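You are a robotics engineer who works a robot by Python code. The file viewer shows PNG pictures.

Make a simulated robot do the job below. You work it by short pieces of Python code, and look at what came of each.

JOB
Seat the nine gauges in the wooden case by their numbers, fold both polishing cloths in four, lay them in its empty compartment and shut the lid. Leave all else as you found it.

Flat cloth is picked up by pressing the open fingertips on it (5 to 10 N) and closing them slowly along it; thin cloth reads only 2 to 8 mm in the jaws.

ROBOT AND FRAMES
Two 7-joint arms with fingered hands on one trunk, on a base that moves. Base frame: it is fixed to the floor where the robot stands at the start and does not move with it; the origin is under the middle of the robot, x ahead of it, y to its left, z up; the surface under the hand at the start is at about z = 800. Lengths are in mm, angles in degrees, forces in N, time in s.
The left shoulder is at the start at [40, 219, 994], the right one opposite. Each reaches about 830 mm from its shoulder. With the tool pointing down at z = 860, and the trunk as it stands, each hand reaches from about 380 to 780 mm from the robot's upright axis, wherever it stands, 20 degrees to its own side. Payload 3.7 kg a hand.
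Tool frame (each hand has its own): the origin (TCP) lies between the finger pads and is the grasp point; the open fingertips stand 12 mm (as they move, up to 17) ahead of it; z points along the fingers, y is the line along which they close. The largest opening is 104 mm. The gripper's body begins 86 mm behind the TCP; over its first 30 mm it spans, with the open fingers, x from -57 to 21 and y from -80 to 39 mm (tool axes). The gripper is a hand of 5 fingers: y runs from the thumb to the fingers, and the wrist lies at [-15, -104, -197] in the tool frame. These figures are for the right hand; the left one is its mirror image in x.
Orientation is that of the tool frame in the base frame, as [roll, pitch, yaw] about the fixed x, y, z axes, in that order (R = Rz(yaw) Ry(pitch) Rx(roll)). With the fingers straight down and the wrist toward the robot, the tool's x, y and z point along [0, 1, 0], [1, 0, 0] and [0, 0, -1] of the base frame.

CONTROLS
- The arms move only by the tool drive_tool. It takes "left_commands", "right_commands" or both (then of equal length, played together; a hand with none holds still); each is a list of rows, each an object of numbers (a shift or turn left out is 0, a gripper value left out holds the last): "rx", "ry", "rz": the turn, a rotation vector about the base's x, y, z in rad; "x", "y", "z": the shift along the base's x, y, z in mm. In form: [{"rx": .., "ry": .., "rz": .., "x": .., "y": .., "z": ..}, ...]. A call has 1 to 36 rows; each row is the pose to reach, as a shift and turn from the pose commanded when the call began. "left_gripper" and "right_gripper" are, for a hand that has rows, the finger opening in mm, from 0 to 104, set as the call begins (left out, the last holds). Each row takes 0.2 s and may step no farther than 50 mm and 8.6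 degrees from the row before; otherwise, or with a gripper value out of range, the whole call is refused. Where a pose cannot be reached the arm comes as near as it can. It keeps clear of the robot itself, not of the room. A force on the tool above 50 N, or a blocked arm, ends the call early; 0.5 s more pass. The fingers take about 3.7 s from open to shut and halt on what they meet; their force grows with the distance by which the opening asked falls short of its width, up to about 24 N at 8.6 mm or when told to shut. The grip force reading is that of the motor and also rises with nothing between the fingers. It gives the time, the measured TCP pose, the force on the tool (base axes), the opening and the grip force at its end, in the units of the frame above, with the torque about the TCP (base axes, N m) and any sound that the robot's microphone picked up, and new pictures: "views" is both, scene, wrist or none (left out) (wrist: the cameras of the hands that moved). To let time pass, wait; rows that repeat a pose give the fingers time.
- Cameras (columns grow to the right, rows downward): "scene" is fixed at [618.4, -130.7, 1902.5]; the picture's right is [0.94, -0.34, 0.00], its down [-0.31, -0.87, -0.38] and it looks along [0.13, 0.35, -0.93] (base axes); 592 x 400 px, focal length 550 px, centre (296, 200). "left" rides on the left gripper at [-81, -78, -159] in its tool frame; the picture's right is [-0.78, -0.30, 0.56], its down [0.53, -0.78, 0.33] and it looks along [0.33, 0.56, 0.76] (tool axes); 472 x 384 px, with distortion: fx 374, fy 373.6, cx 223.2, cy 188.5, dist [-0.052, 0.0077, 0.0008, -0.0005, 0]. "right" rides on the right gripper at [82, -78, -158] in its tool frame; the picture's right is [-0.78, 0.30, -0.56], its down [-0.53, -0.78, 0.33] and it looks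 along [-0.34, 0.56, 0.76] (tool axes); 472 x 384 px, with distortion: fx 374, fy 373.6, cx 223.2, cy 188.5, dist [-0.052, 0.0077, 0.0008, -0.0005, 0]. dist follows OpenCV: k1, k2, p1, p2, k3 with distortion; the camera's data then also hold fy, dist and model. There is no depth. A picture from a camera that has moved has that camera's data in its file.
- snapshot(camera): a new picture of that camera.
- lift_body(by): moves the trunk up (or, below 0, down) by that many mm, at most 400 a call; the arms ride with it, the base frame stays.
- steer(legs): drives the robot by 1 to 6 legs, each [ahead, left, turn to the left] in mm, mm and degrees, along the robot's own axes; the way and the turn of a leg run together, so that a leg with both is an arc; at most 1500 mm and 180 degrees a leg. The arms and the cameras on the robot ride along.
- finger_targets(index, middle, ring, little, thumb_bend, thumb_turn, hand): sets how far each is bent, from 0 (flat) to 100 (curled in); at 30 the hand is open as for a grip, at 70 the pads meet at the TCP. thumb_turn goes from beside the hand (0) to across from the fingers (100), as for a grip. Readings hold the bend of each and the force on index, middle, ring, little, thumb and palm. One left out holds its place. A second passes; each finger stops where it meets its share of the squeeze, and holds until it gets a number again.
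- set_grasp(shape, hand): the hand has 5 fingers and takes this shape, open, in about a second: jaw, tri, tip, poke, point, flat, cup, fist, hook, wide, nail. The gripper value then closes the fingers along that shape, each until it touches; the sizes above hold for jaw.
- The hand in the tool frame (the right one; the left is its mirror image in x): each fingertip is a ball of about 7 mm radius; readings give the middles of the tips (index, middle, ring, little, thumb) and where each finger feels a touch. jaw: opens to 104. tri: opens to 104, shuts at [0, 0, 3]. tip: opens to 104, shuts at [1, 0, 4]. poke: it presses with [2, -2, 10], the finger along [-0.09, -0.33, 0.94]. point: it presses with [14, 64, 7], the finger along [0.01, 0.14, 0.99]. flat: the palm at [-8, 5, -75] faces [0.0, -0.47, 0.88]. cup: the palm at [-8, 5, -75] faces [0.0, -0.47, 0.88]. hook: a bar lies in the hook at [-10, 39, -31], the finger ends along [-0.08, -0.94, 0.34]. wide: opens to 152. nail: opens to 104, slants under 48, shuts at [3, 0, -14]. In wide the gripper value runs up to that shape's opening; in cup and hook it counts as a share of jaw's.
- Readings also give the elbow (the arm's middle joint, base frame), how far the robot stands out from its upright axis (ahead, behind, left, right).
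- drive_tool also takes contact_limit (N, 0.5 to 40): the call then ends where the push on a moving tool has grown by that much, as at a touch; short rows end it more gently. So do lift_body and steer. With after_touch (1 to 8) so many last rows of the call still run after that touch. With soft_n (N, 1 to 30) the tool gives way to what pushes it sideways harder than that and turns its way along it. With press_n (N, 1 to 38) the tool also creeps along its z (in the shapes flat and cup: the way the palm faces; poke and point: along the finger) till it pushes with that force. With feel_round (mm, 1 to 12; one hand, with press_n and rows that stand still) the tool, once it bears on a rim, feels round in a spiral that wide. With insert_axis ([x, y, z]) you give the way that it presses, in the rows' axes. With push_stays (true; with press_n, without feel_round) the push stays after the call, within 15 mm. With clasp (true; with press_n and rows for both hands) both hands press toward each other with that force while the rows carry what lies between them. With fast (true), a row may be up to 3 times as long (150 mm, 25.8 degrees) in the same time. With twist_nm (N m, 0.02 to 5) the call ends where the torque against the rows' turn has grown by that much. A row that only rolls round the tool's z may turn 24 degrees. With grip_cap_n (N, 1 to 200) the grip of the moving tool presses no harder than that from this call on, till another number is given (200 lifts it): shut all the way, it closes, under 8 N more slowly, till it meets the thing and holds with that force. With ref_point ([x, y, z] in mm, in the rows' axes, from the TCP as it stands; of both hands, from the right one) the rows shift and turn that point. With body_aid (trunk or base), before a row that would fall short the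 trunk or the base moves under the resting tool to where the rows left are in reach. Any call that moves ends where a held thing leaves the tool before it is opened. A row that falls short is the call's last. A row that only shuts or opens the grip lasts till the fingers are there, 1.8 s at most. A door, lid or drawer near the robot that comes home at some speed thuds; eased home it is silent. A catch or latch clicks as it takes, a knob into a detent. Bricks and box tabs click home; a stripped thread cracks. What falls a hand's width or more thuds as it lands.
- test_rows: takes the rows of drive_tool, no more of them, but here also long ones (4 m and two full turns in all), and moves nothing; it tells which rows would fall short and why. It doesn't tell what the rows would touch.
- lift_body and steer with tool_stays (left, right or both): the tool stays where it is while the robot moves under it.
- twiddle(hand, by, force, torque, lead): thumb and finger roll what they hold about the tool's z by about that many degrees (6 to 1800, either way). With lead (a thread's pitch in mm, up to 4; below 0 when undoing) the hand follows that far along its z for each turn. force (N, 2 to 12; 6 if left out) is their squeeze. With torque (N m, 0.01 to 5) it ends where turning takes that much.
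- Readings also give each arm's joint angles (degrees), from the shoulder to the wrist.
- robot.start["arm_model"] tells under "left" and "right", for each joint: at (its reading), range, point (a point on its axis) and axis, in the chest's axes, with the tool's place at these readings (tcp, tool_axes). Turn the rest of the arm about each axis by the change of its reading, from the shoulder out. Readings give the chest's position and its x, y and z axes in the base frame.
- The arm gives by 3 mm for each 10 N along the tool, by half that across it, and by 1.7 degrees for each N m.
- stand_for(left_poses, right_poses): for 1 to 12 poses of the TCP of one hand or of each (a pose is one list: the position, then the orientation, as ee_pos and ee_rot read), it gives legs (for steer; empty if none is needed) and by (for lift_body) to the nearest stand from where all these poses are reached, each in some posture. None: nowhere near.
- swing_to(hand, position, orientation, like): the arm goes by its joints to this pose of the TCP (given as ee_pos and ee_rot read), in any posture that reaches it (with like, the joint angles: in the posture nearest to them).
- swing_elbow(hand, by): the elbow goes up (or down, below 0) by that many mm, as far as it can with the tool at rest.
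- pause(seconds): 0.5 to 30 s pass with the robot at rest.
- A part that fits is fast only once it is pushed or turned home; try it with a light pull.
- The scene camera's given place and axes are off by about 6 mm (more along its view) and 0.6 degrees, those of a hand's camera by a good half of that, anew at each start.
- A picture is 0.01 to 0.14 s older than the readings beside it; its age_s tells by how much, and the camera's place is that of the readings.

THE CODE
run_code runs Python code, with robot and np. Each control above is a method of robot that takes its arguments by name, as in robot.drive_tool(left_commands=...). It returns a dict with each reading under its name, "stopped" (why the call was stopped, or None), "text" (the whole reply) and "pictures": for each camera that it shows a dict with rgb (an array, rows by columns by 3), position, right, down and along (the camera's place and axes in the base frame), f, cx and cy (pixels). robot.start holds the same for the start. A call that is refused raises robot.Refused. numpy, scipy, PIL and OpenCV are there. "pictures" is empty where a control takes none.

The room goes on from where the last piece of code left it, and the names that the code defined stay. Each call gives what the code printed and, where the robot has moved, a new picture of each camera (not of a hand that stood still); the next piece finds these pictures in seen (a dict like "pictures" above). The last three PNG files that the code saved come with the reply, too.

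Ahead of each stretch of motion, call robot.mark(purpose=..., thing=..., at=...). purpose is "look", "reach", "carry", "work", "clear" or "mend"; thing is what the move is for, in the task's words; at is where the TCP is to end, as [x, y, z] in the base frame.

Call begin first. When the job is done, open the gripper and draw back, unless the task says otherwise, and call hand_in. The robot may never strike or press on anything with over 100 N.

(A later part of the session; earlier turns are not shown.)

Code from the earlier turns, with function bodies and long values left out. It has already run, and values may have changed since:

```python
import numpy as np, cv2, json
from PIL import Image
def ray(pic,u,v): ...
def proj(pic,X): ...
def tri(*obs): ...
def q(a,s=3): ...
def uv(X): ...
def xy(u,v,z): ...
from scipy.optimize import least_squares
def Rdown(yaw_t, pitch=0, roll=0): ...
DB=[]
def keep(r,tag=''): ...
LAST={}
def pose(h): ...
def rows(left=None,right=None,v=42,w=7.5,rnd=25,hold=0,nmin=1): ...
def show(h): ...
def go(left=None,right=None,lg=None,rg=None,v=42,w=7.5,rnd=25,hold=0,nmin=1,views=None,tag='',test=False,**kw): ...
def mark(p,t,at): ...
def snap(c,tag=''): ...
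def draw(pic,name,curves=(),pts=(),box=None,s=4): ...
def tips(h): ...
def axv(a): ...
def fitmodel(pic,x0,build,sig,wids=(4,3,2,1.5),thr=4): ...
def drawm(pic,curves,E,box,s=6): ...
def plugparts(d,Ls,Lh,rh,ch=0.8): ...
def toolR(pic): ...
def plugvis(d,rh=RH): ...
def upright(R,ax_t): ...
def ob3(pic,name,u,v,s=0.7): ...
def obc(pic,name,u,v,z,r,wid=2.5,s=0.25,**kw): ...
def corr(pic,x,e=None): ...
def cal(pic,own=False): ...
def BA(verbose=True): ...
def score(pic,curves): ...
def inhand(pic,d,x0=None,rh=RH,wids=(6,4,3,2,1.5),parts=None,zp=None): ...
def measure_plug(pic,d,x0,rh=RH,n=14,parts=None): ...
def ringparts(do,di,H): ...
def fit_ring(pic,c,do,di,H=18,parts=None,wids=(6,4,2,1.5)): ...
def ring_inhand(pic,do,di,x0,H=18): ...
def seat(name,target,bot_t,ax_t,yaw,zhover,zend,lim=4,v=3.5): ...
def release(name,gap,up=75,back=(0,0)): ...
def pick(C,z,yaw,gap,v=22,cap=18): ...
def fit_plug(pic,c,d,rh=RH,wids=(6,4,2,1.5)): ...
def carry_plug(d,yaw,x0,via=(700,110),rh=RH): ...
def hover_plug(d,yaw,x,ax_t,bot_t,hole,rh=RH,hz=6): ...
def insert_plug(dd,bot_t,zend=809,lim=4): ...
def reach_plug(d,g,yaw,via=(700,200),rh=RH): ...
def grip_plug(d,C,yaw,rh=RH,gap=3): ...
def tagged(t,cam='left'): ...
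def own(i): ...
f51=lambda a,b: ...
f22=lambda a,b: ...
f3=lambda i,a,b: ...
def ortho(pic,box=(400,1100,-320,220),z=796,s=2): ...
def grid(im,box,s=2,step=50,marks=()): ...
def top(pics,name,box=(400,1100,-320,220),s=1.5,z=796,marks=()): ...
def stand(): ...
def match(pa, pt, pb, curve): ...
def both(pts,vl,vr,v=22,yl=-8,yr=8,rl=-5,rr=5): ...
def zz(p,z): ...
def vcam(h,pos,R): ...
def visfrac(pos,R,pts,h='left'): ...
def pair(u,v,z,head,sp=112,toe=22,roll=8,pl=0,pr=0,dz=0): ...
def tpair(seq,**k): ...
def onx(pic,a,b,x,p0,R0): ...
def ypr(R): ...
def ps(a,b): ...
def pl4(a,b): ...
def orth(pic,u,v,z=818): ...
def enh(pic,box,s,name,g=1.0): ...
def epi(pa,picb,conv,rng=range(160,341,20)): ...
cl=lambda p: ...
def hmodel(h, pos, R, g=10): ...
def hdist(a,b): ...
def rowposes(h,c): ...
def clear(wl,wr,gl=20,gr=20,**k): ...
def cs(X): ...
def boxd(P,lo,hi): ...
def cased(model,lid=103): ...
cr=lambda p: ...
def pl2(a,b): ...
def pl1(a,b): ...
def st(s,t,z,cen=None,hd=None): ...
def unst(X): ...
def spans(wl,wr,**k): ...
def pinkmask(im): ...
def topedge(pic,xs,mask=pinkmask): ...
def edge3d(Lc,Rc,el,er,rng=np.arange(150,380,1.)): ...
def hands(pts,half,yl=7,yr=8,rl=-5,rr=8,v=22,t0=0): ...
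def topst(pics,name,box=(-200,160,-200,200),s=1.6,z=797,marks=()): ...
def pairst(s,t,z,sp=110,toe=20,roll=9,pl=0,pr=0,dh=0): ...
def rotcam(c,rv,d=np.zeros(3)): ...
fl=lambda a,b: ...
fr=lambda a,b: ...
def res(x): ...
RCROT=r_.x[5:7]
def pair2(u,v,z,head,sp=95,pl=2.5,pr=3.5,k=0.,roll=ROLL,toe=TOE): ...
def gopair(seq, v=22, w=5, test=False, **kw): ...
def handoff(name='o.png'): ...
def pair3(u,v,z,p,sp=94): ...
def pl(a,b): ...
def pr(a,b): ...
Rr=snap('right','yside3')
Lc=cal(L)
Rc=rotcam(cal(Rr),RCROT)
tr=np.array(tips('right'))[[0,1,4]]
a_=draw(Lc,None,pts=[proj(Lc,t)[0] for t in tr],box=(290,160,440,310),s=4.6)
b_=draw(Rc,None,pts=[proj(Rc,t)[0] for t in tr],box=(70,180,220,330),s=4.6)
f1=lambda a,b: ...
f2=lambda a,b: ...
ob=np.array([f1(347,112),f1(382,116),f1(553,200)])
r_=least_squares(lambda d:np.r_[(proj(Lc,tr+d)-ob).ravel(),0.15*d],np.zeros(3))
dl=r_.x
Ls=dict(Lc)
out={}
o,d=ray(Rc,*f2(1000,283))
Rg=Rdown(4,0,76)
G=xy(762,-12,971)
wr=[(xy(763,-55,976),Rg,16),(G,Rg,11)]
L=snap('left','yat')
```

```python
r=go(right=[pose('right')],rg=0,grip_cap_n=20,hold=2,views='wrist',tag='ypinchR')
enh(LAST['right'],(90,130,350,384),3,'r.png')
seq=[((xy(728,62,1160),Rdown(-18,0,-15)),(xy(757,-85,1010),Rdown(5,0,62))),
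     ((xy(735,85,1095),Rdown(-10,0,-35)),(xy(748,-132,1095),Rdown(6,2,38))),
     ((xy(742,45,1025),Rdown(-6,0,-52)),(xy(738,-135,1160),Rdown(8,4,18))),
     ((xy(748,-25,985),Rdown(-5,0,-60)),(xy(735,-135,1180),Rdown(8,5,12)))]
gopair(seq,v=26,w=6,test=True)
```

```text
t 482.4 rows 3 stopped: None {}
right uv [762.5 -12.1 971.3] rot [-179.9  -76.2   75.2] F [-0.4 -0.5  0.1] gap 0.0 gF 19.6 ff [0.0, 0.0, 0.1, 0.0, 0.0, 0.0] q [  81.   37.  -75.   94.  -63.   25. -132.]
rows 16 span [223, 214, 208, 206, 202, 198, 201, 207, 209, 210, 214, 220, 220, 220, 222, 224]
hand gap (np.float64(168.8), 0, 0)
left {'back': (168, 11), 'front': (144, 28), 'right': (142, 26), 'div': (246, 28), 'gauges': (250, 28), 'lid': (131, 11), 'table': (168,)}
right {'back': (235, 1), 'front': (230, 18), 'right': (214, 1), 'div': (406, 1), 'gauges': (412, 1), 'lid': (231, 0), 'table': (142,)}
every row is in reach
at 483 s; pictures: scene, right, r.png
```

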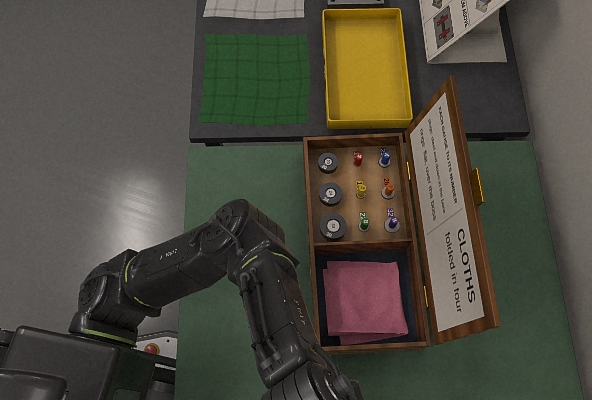

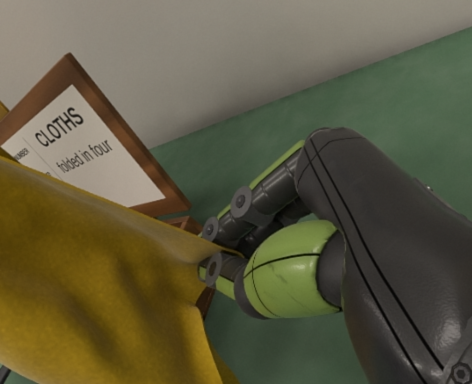

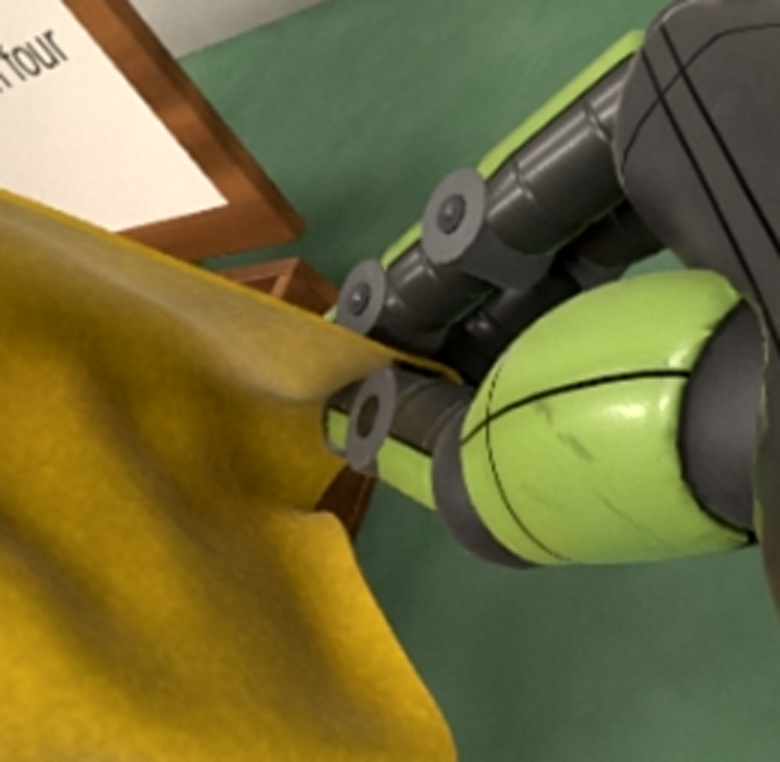

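```python
mark('work','yellow polishing cloth',seq[1][0][0])
seqa=[seq[0],((xy(735,88,1100),Rdown(-10,0,-35)),(xy(748,-134,1110),Rdown(6,2,32)))]
r=gopair(seqa,v=24,w=5.5,views='both',tag='yspread',hold=1)
Image.fromarray(np.hstack([cv2.resize(LAST[c]['rgb'],None,fx=1.5,fy=1.5,interpolation=cv2.INTER_CUBIC) for c in('left','right')])).save('m.png')
```

```text
t 487.1 rows 11 stopped: None
left uv [ 734.9   86.8 1099.8] rot [-179.9   35.2   61.7] F [ 0.2  0.  -0.7] gap 0.0 gF 20.0 ff [0.0, 0.0, 0.0, 0.0, 0.0, 0.0] q [116.  52. -74. 101.  98. -76.  71.]
right uv [ 747.8 -134.8 1110. ] rot [177.4 -31.8  78.7] F [-0.1  1.6  0. ] gap 0.0 gF 19.2 ff [0.0, 0.1, 0.0, 0.0, 0.0, 0.0] q [ 115.   35.  -77.   74.  -70.   72. -143.]
at 487 s; pictures: scene, right, left, m.png
```

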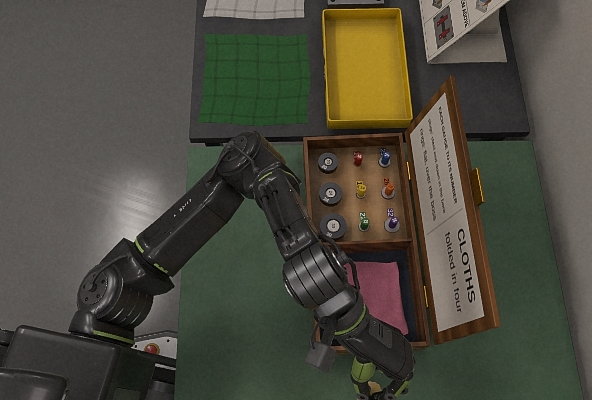

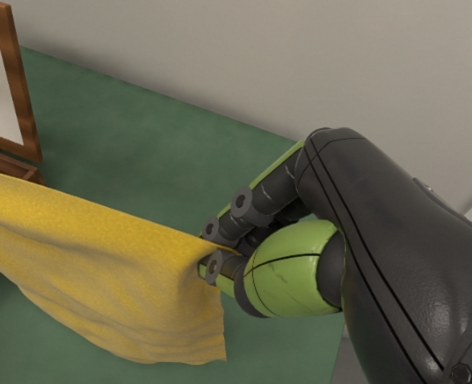

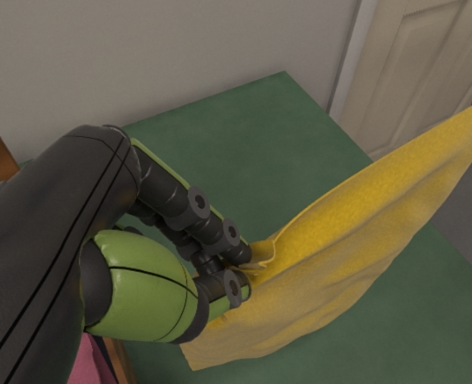

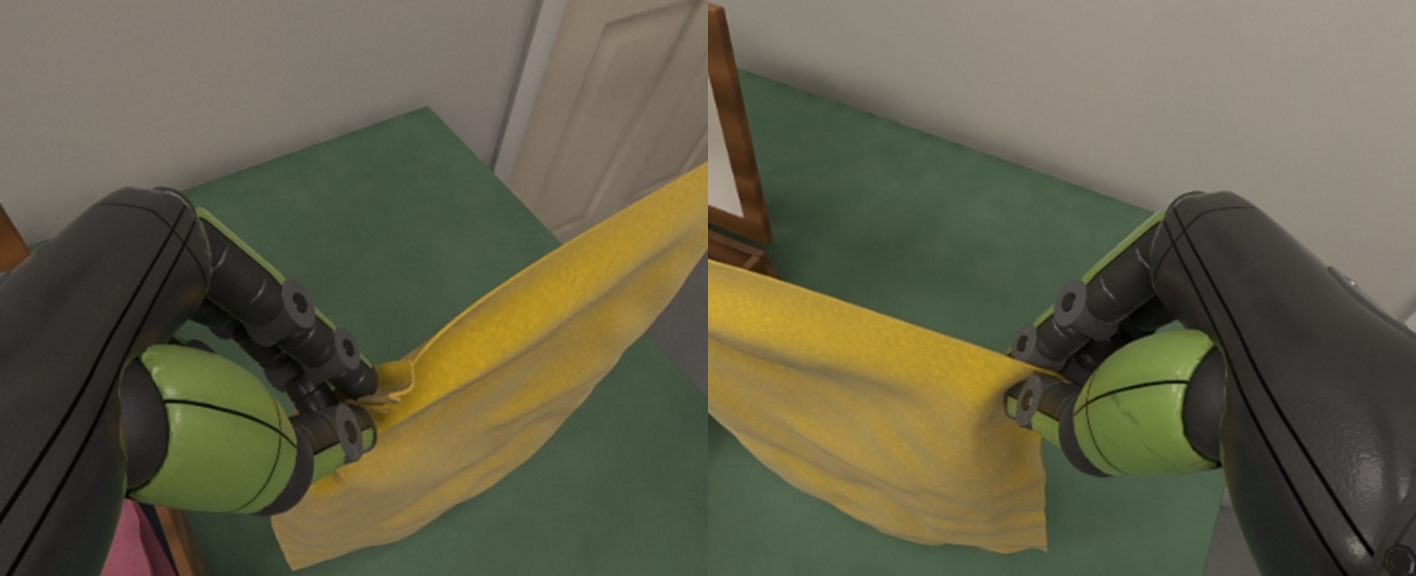

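```python
seqb=[((xy(742,35,1035),Rdown(-6,0,-52)),(xy(738,-135,1160),Rdown(8,4,18))),
      ((xy(750,-48,985),Rdown(-5,0,-62)),(xy(735,-135,1180),Rdown(8,5,12)))]
gopair(seqb,v=24,w=5.5,test=True)
r=gopair(seqb,v=24,w=5.5,views='wrist',tag='ylow')
a_=LAST['left']['rgb'];b_=LAST['right']['rgb']
p,R=pose('left')
r=go(left=[(p,R)],lg=32,hold=2)
r=go(left=[(xy(748,12,990),R,14)],views='wrist',tag='yrel')
Image.fromarray(np.hstack([cv2.resize(c,None,fx=1.5,fy=1.5,interpolation=cv2.INTER_CUBIC) for c in(a_,b_)])).save('m.png')
```

```text
rows 10 span [218, 211, 207, 206, 207, 206, 206, 208, 212, 214]
hand gap (np.float64(177.8), 0, 0)
left {'back': (179, 11), 'front': (141, 28), 'right': (141, 28), 'div': (257, 28), 'gauges': (261, 28), 'lid': (136, 11), 'table': (166,)}
right {'back': (403, 0), 'front': (393, 0), 'right': (386, 0), 'div': (560, 0), 'gauges': (565, 0), 'lid': (350, 2), 'table': (304,)}
every row is in reach
t 491.4 rows 10 stopped: None
left uv [749.5 -47.6 985.7] rot [179.6  62.   66.2] F [0.4 1.4 1.8] gap 0.0 gF 19.6 ff [0.0, 0.0, 0.1, 0.0, 0.0, 0.0] q [ 94.  47. -80. 115.  58. -42. 115.]
right uv [ 734.5 -134.8 1179.7] rot [175.1 -12.   81. ] F [ 0.2  0.4 -2.6] gap 0.0 gF 19.9 ff [0.1, 0.0, 0.0, 0.1, 0.0, 0.0] q [ 128.   25.  -79.   62.  -76.   85. -152.]
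t 493.0 rows 3 stopped: None {}
left uv [749.5 -47.3 984.8] rot [179.8  61.8  66.4] F [ 0.8  2.2 -0.7] gap 31.4 gF 0.0 ff [0.0, 0.1, 0.1, 0.0, 0.0, 0.0] q [ 94.  47. -80. 115.  58. -42. 115.]
t 494.9 rows 6 stopped: None {}
left uv [748.5  12.6 989.7] rot [179.8  61.9  66.5] F [ 0.5  2.1 -0.7] gap 31.4 gF 0.1 ff [0.1, 0.0, 0.1, 0.1, 0.1, 0.0] q [ 95.  58. -81. 118.  67. -38. 106.]
at 495 s; pictures: scene, right, left, m.png
```

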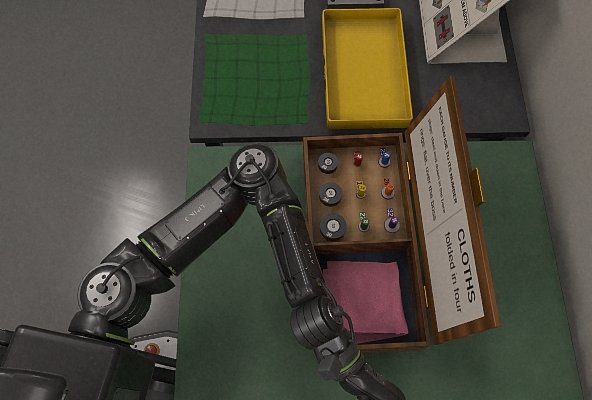

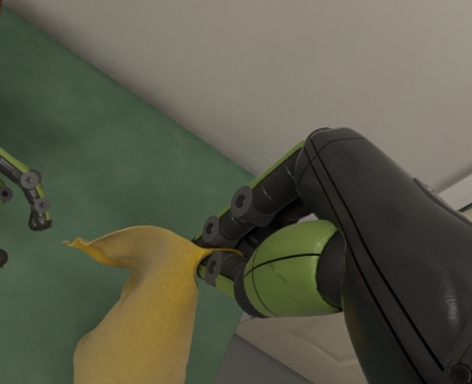

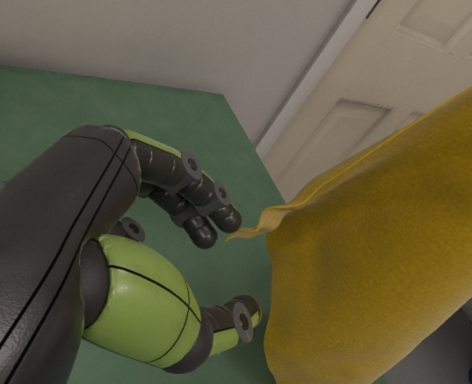

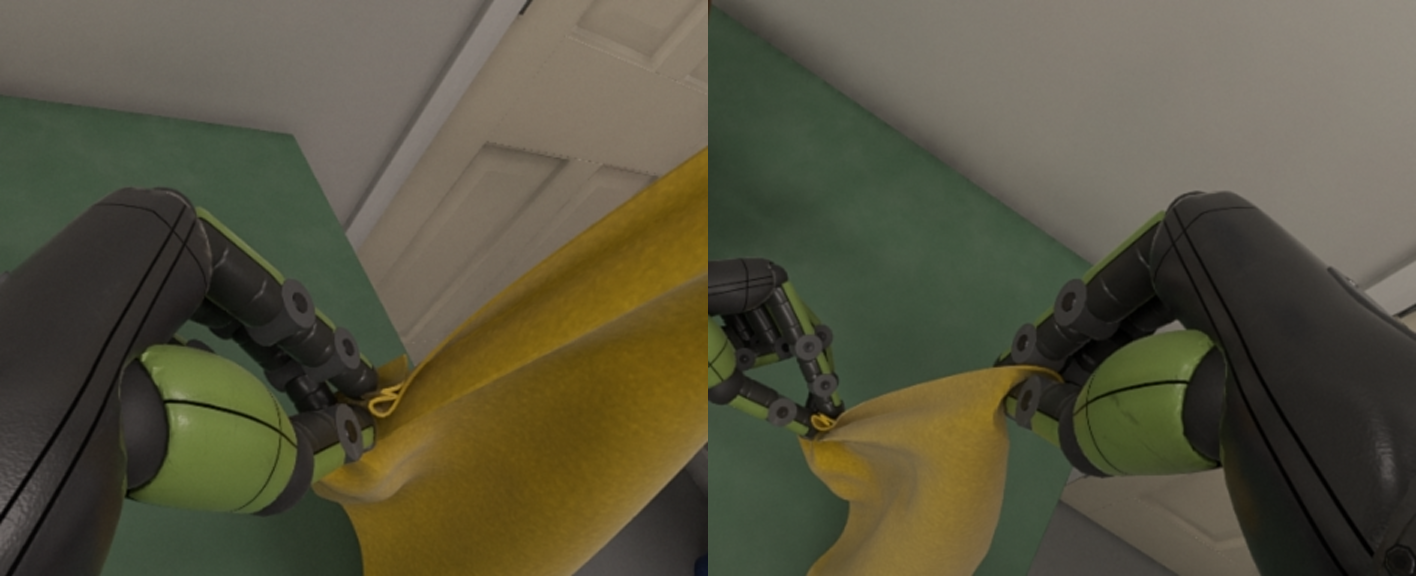

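```python
L=snap('left','yrel2');Rr=snap('right','yrel2');Lc=cal(L);Rc=rotcam(cal(Rr),RCROT)
enh(L,(200,100,472,384),3.6,'l.png');enh(Rr,(0,150,260,384),4.2,'r.png')
```

```text
at 498 s; pictures: l.png, r.png
```

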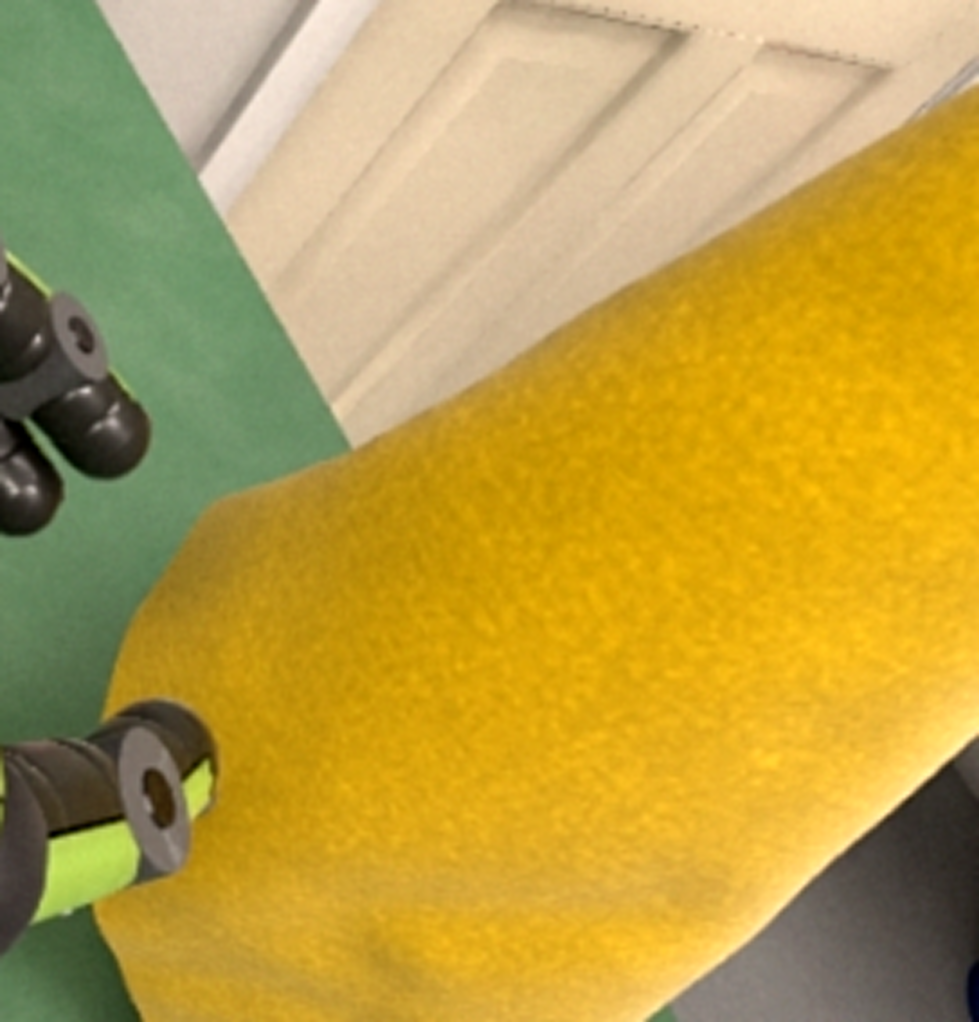

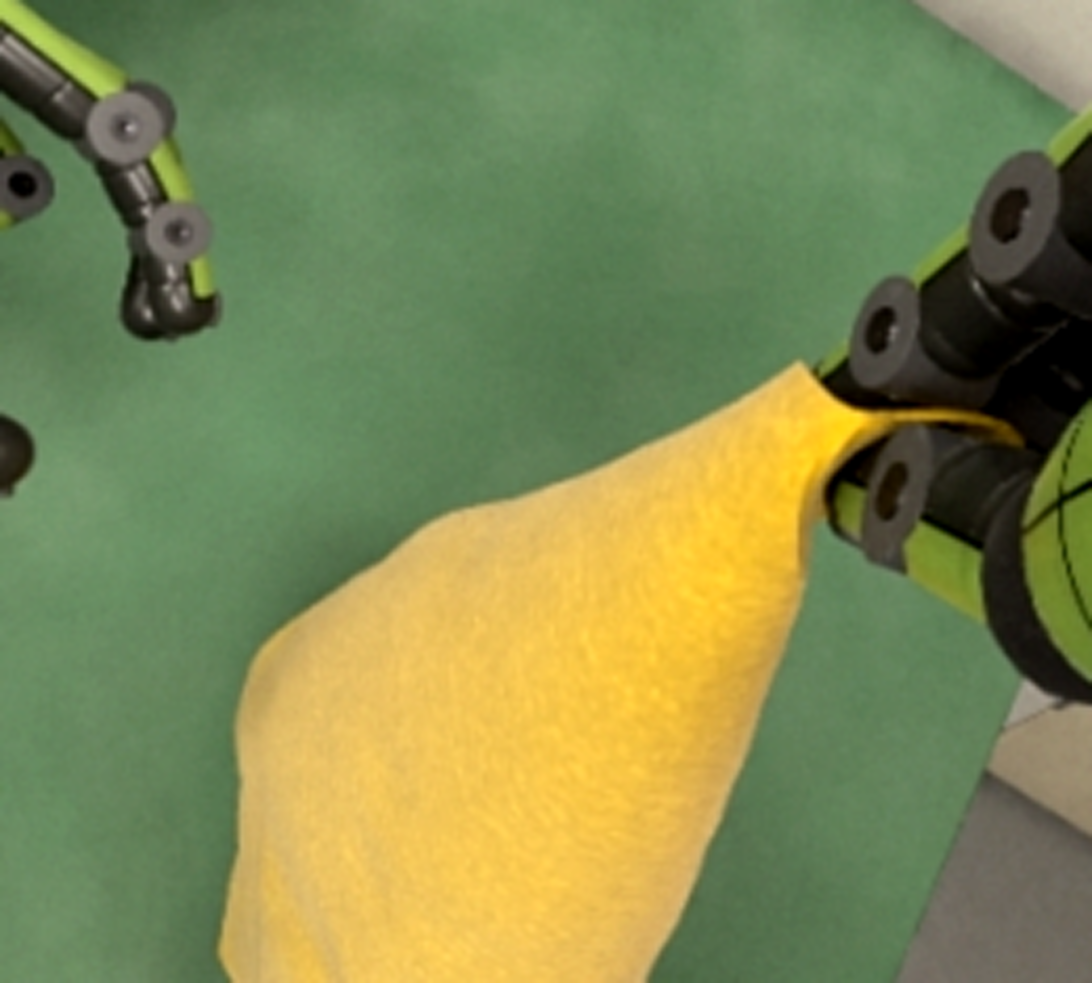

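```python
import inspect
for c in ('scene','left','right'): snap(c,'y0')
def trio(name,s=2):
    ims=[]
    for c in ('left','right'):
        im=LAST[c]['rgb'].astype(np.float32);lo,hi=np.percentile(im,1),np.percentile(im,99.7)
        ims.append(cv2.resize((np.clip((im-lo)/(hi-lo),0,1)*255).astype(np.uint8),None,fx=s,fy=s,interpolation=cv2.INTER_CUBIC))
    Image.fromarray(np.hstack(ims)).save(name)
trio('a.png');enh(LAST['scene'],(0,0,592,400),2,'b.png')
show('left');show('right')
print(list(DB.keys())[-60:] if isinstance(DB,dict) else len(DB))
```

```text
left uv [748.5  12.6 989.7] rot [179.8  61.9  66.5] F [ 0.5  2.1 -0.7] gap 31.4 gF 0.1 ff [0.1, 0.0, 0.1, 0.1, 0.1, 0.0] q [ 95.  58. -81. 118.  67. -38. 106.]
right uv [ 735.1 -134.7 1180.3] rot [175.1 -12.1  81. ] F [-0.1 -0.4 -0.3] gap 0.0 gF 20.0 ff [0.0, 0.0, 0.0, 0.0, 0.1, 0.0] q [ 127.   25.  -79.   62.  -76.   85. -152.]
272
at 502 s; pictures: a.png, b.png
```

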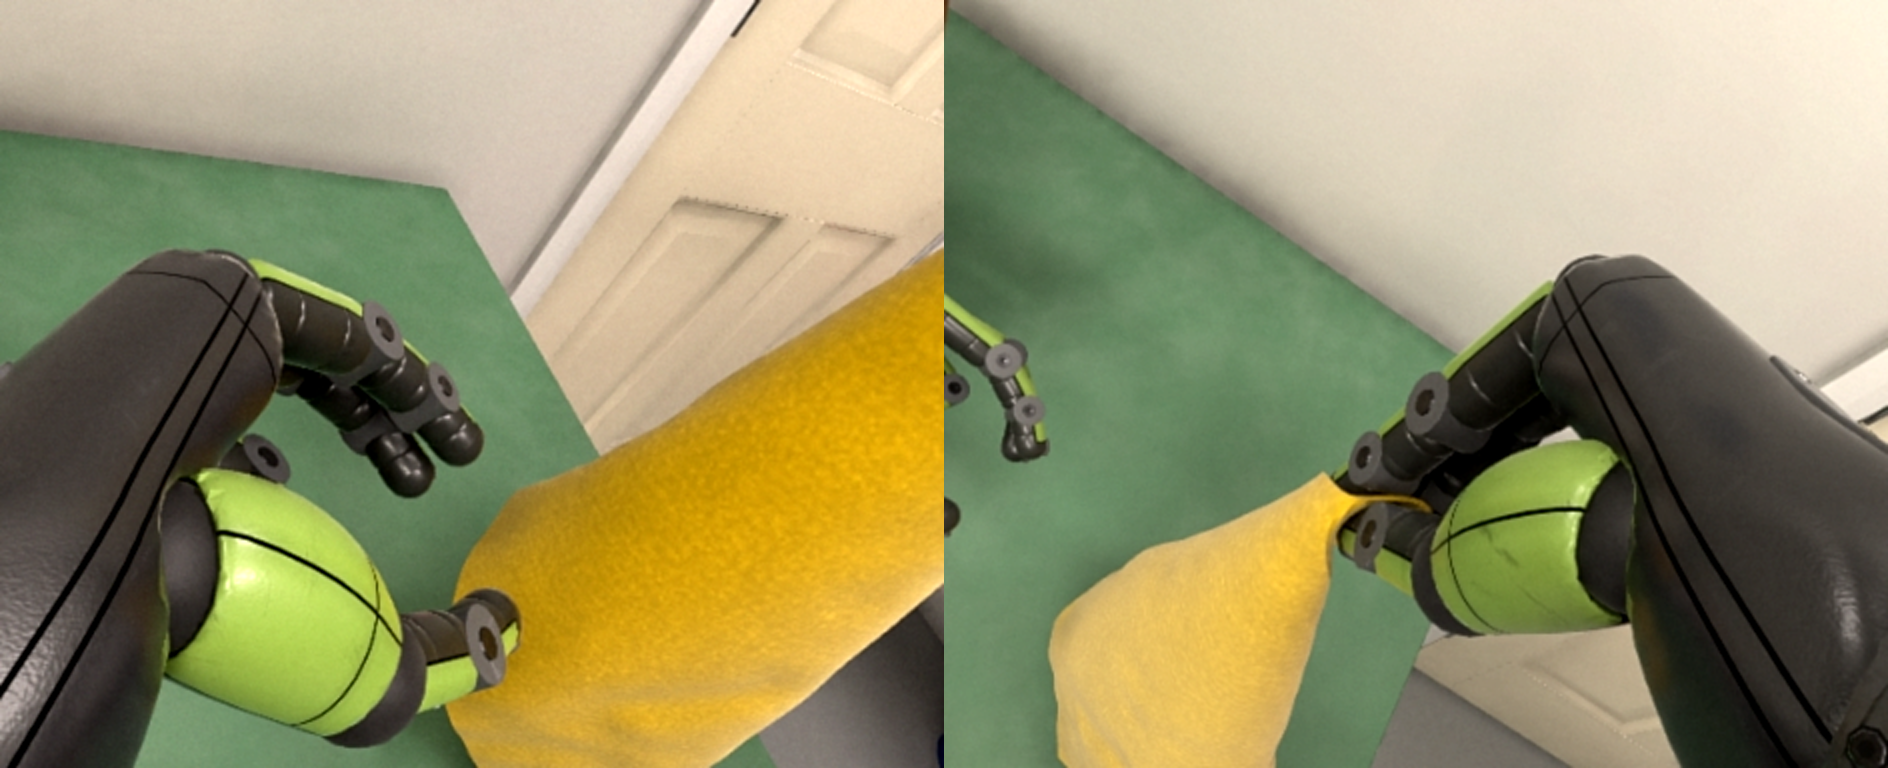

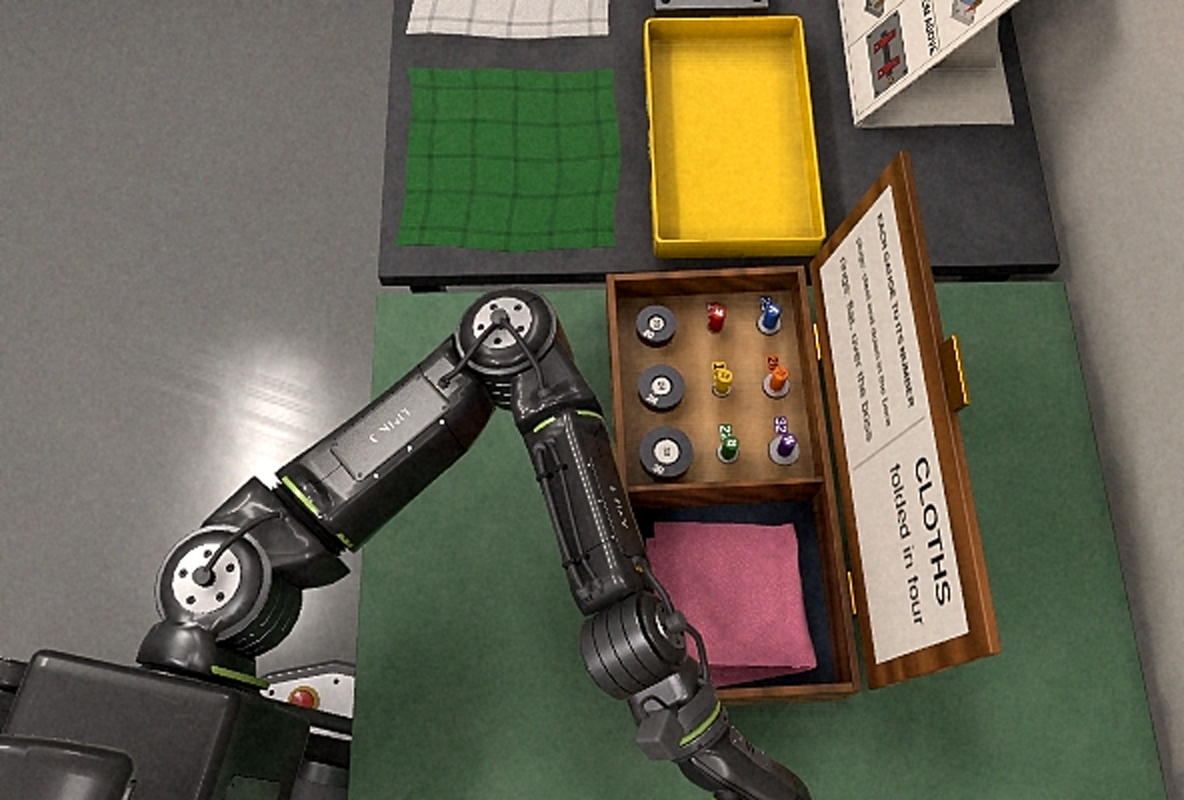

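```python
print([(i,d.get('tag'),d.get('cam')) for i,d in enumerate(DB) if d.get('tag')][-130:])
wl=[(xy(745,115,985),Rdown(-45,0,-60))];wr=[(xy(608,5,1210),Rdown(56,8,28))]
clear(wl,wr,31,4,v=18,w=4.5)
c=rows(wl,wr,18,4.5)
D=[cased(hmodel('left',*a,31)) for a in rowposes('left',c)];print({k:min(d[k] for d in D) for k in D[0]})
go(left=wl,right=wr,v=18,w=4.5,test=True)
```

```text
[(142, 'pk_pre', 'scene'), (143, 'pk_pre', 'left'), (144, 'pk_at', 'left'), (145, 'pk_closed', 'left'), (146, 'pk_pulled', 'scene'), (147, 'pk_pulled', 'left'), (148, 'pk_look2', 'scene'), (149, 'pk_look2', 'left'), (150, 'T2pre', 'left'), (151, 'T2pinch', 'left'), (152, 'T2lift', 'scene'), (153, 'T2lift', 'left'), (154, 'T2hang', 'scene'), (155, 'T2hang', 'right'), (156, 'T2hang', 'left'), (157, 'T2hang2', 'left'), (158, 'T2hang2', 'right'), (159, 'T2hang2', 'scene'), (160, 'T2side', 'right'), (161, 'T2side', 'left'), (162, 'Cat', 'right'), (163, 'Cat', 'left'), (164, 'Cpinch', 'right'), (165, 'Cpinch', 'left'), (166, 'Chang', 'scene'), (167, 'Chang', 'right'), (168, 'Chang', 'left'), (169, 'Chang2', 'left'), (170, 'Chang2', 'right'), (171, 'Cturn', 'scene'), (172, 'Cturn', 'right'), (173, 'Cturn', 'left'), (174, 'Cturn2', 'left'), (175, 'Cturn2', 'right'), (176, 'Cturn2', 'scene'), (177, 'Cturn3', 'left'), (178, 'Cturn3', 'left'), (179, 'Cturn3', 'left'), (180, 'Cturn3', 'left'), (181, 'Cturn3', 'left'), (182, 'Cturn3', 'left'), (183, 'Cturn3', 'right'), (184, 'Dpre', 'left'), (185, 'Dpre2', 'left'), (186, 'Dpre2', 'right'), (187, 'Dpre3', 'left'), (188, 'Dpre3', 'right'), (189, 'Dat', 'left'), (190, 'Dat', 'right'), (191, 'Dpinch', 'left'), (192, 'spread3', 'scene'), (193, 'spread3', 'right'), (194, 'spread3', 'left'), (195, 'spread3b', 'left'), (196, 'spread3b', 'right'), (197, 'spread4',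 'scene'), (198, 'spread4', 'right'), (199, 'spread4', 'left'), (200, 'laid2', 'scene'), (201, 'laid2', 'right'), (202, 'laid2', 'left'), (203, 'fold1b', 'scene'), (204, 'fold1b', 'right'), (205, 'fold1b', 'left'), (206, 'half2', 'scene'), (207, 'half2', 'right'), (208, 'half2', 'left'), (209, 'mid2pre', 'right'), (210, 'mid2pre', 'left'), (211, 'mid2pinch', 'right'), (212, 'mid2pinch', 'left'), (213, 'mid2lift', 'scene'), (214, 'mid2lift', 'right'), (215, 'mid2lift', 'left'), (216, 'hang4b', 'scene'), (217, 'hang4b', 'right'), (218, 'hang4b', 'left'), (219, 'front2', 'scene'), (220, 'front2', 'right'), (221, 'front2', 'left'), (222, 'sweep2', 'scene'), (223, 'sweep2', 'right'), (224, 'sweep2', 'left'), (225, 'down2', 'scene'), (226, 'down2', 'right'), (227, 'down2', 'left'), (228, 'rel2', 'right'), (229, 'rel2', 'left'), (230, 'pk_done', 'scene'), (231, 'pk_done', 'right'), (232, 'pk_done', 'left'), (233, 'nudge0', 'left'), (234, 'nudge1', 'scene'), (235, 'nudge1', 'left'), (236, 'nudge2', 'scene'), (237, 'nudge2', 'left'), (238, 'pk_done2', 'scene'), (239, 'pk_done2', 'left'), (240, 'yl0', 'right'), (241, 'ypre', 'right'), (242, 'ypre', 'left'), (243, 'ypinch', 'left'), (244, 'ylift', 'left'), (245, 'ymiss', 'left'), (246, 'ypre2', 'left'), (247, 'ypinch2', 'left'), (248, 'ylift2', 'left'), (249, 'yhang', 'left'), (250, 'yhang2', 'left'), (251, 'yhang2', 'right'), (252, 'yside', 'right'), (253, 'yside', 'left'), (254, 'yside2', 'left'), (255, 'yside2', 'right'), (256, 'yside3', 'left'), (257, 'yside3', 'right'), (258, 'yat', 'right'), (259, 'yat', 'left'), (260, 'ypinchR', 'right'), (261, 'yspread', 'scene'), (262, 'yspread', 'right'), (263, 'yspread', 'left'), (264, 'ylow', 'right'), (265, 'ylow', 'left'), (266, 'yrel', 'left'), (267, 'yrel2', 'left'), (268, 'yrel2',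 'right'), (269, 'y0', 'scene'), (270, 'y0', 'left'), (271, 'y0', 'right')]
hand gap min (np.float64(216.1), 0, 0) rows 13
{'back': (108, 11), 'front': (125, 18), 'right': (93, 16), 'div': (163, 28), 'gauges': (166, 28), 'lid': (55, 24), 'table': (168,)}
every row is in reach
left fingertips at the last pose, as now bent (base frame): [[746.0, -152.0, 991.0], [753.0, -148.0, 976.0], [794.0, -93.0, 991.0], [803.0, -89.0, 985.0], [730.0, -107.0, 984.0]]
right fingertips at the last pose, as now bent (base frame): [[575.0, -177.0, 1210.0], [581.0, -195.0, 1203.0], [601.0, -237.0, 1255.0], [609.0, -247.0, 1254.0], [574.0, -188.0, 1207.0]]
at 502 s; pictures: scene
```

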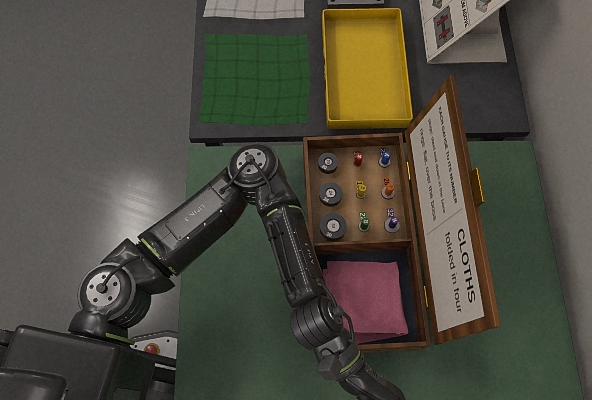

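```python
mark('work','yellow polishing cloth: turn it so that its next corner faces the left hand',xy(608,5,1210))
r=go(left=wl,right=wr,v=18,w=4.5,views='wrist',tag='Yturn')
import time
r=keep(robot.pause(seconds=2.0),'')
snap('left','Yturn2');snap('right','Yturn2')
trio('a.png')
def duo(i,j,name,s=2):
    ims=[]
    for k in (i,j):
        im=DB[k]['rgb'].astype(np.float32);lo,hi=np.percentile(im,1),np.percentile(im,99.7)
        ims.append(cv2.resize((np.clip((im-lo)/(hi-lo),0,1)*255).astype(np.uint8),None,fx=s,fy=s,interpolation=cv2.INTER_CUBIC))
    Image.fromarray(np.hstack(ims)).save(name)
duo(182,183,'b.png')
```

```text
t 504.9 rows 13 stopped: None {}
left uv [744.7 114.6 984.8] rot [179.4  60.4  26. ] F [ 0.3  2.4 -1.4] gap 31.4 gF 0.1 ff [0.1, 0.1, 0.0, 0.0, 0.0, 0.0] q [ 82.  57. -65.  84. 138. -68.  13.]
right uv [ 607.8    5.2 1210.5] rot [171.1 -27.6 131.5] F [ 0.7 -1.1 -0.5] gap 0.0 gF 20.0 ff [0.0, 0.0, 0.0, 0.0, 0.1, 0.1] q [ 119.   17.  -60.   63.  -48.   89. -170.]
at 508 s; pictures: scene, right, left, a.png, b.png
```

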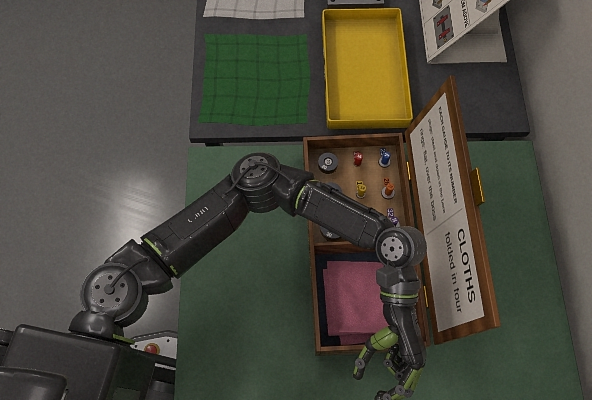

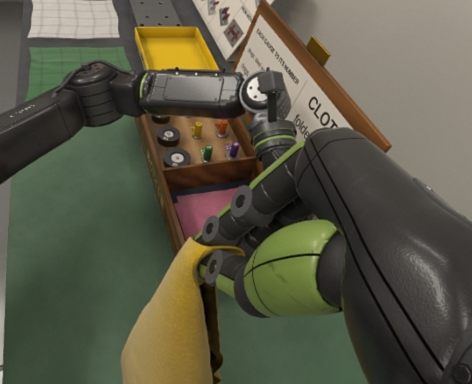

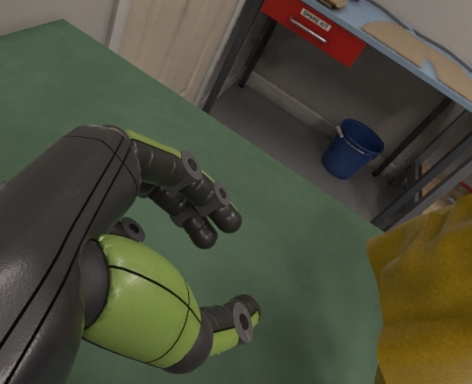

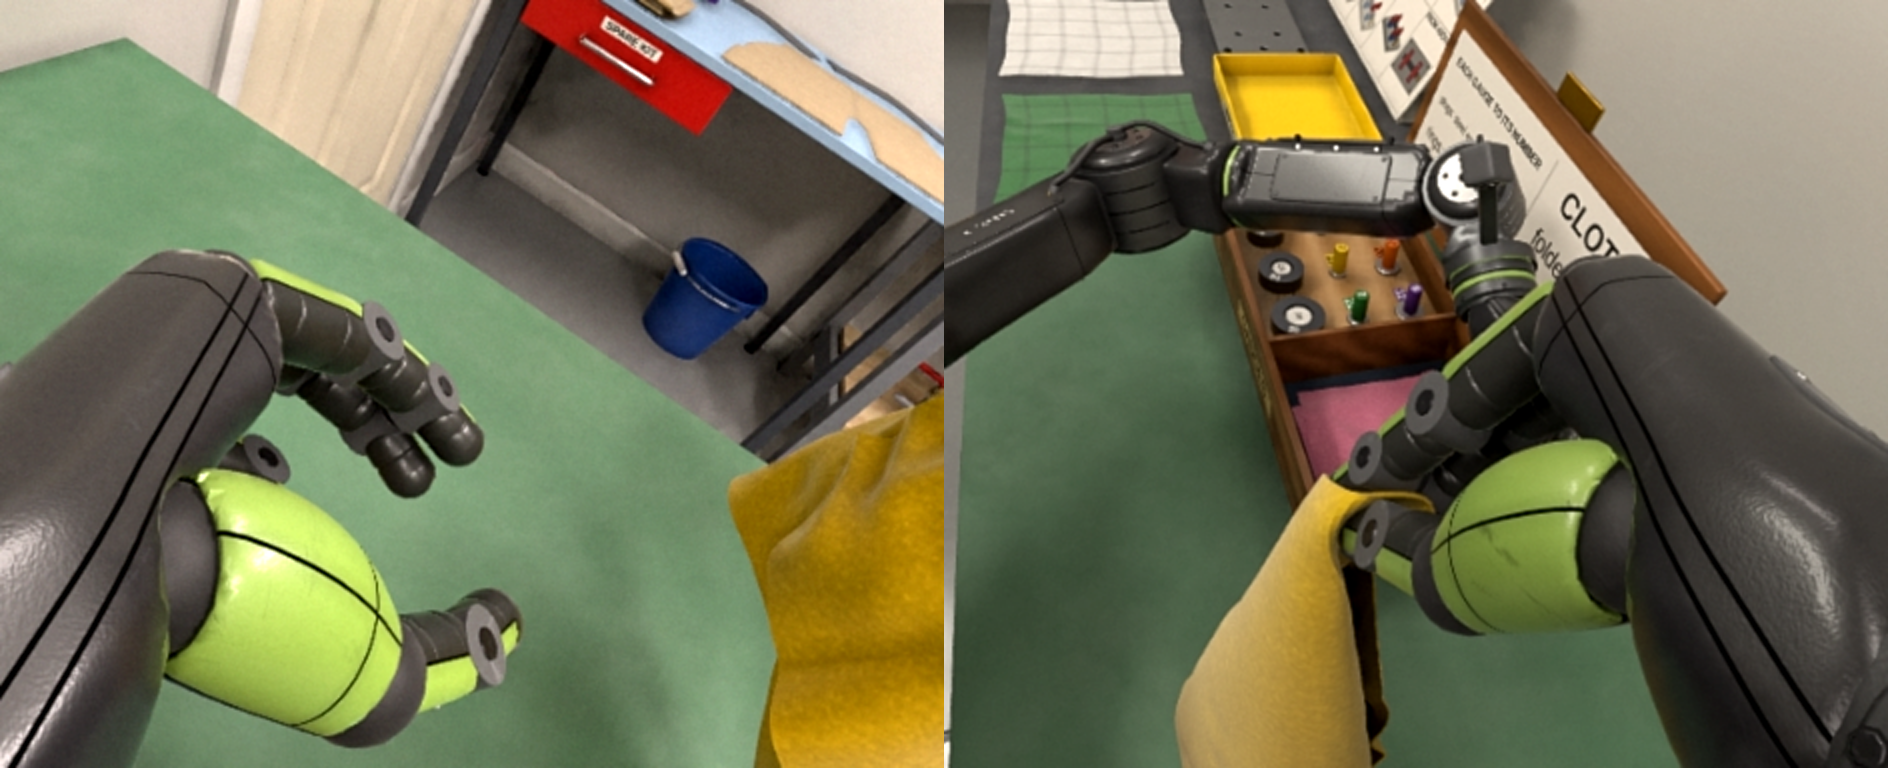

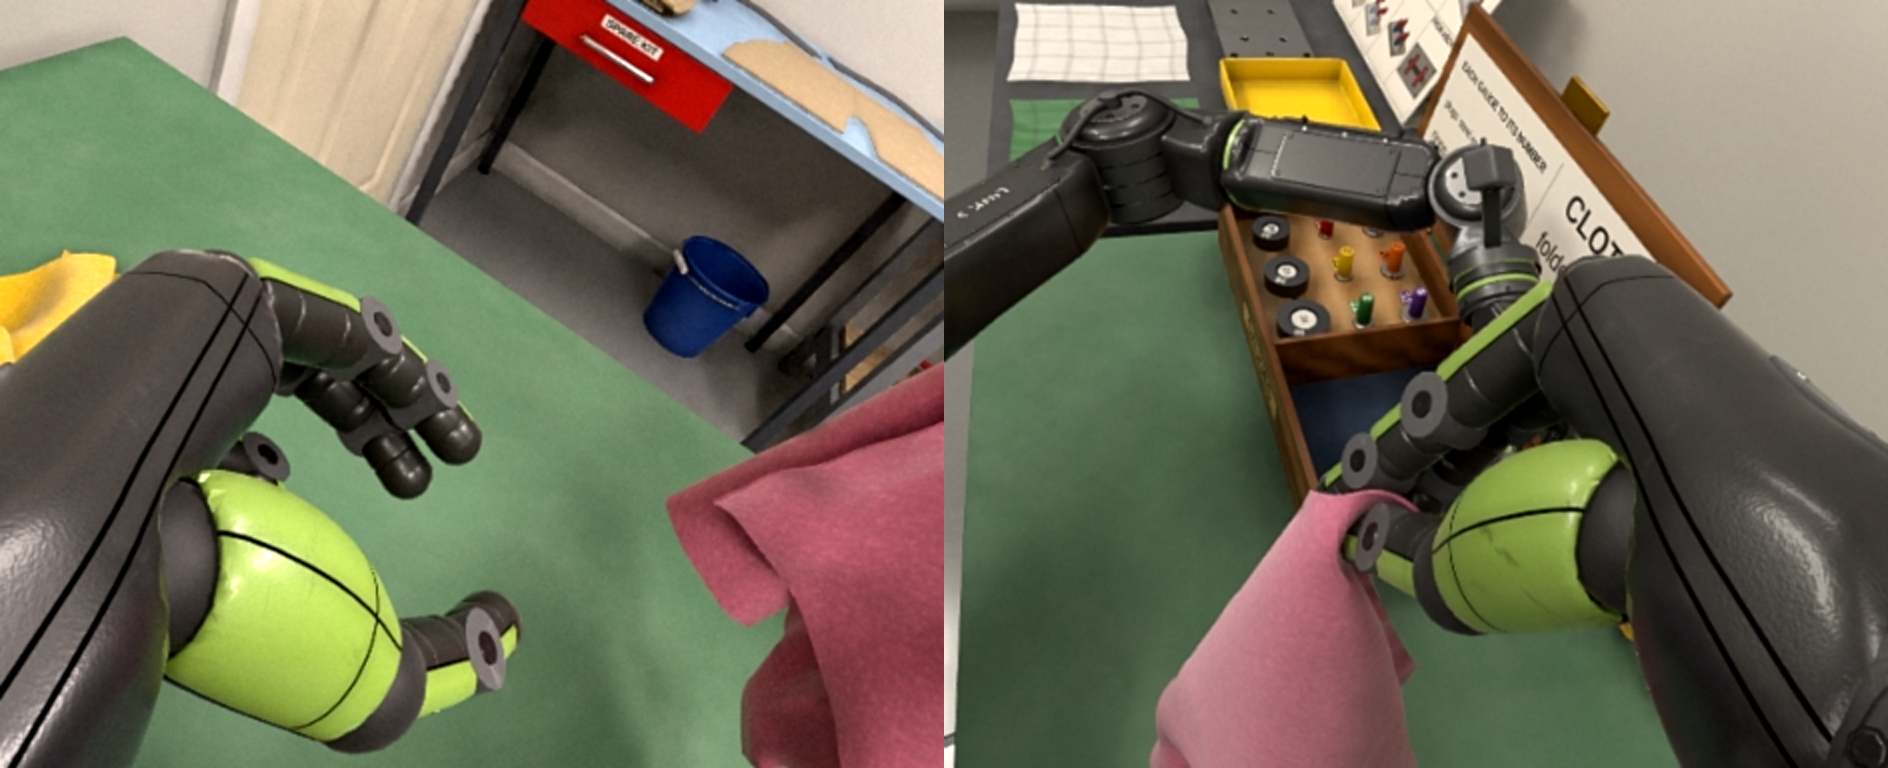

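```python
snap('left','Yturn3');snap('right','Yturn3')
enh(LAST['left'],(322,170,472,384),5,'a.png',0.7);enh(LAST['right'],(110,220,270,384),6,'b.png',0.6)
cl=cal(LAST['left']);cr=rotcam(cal(LAST['right']),RCROT)
o,d=ray(cl,365,243)
for s in range(200,420,20):
    X=o+d*s;print(s,uv(X),proj(cr,X),np.linalg.norm(X-pose('right')[0]).round())
```

```text
200 [ 692.6   82.9 1022.9] [[239.3 265.6]] 220.0
220 [ 686.    67.7 1011.7] [[236.2 283.9]] 222.0
240 [ 679.4   52.5 1000.5] [[233.1 302.4]] 227.0
260 [672.8  37.3 989.3] [[229.9 321. ]] 233.0
280 [666.2  22.1 978.1] [[226.7 339.7]] 240.0
300 [659.6   6.9 966.9] [[223.5 358.6]] 249.0
320 [653.   -8.3 955.7] [[220.2 377.6]] 259.0
340 [646.4 -23.5 944.5] [[217.  396.8]] 270.0
360 [639.8 -38.7 933.3] [[213.7 416. ]] 282.0
380 [633.2 -53.9 922.1] [[210.3 435.3]] 295.0
400 [626.6 -69.1 910.9] [[207.  454.6]] 309.0
at 509 s; pictures: a.png, b.png
```

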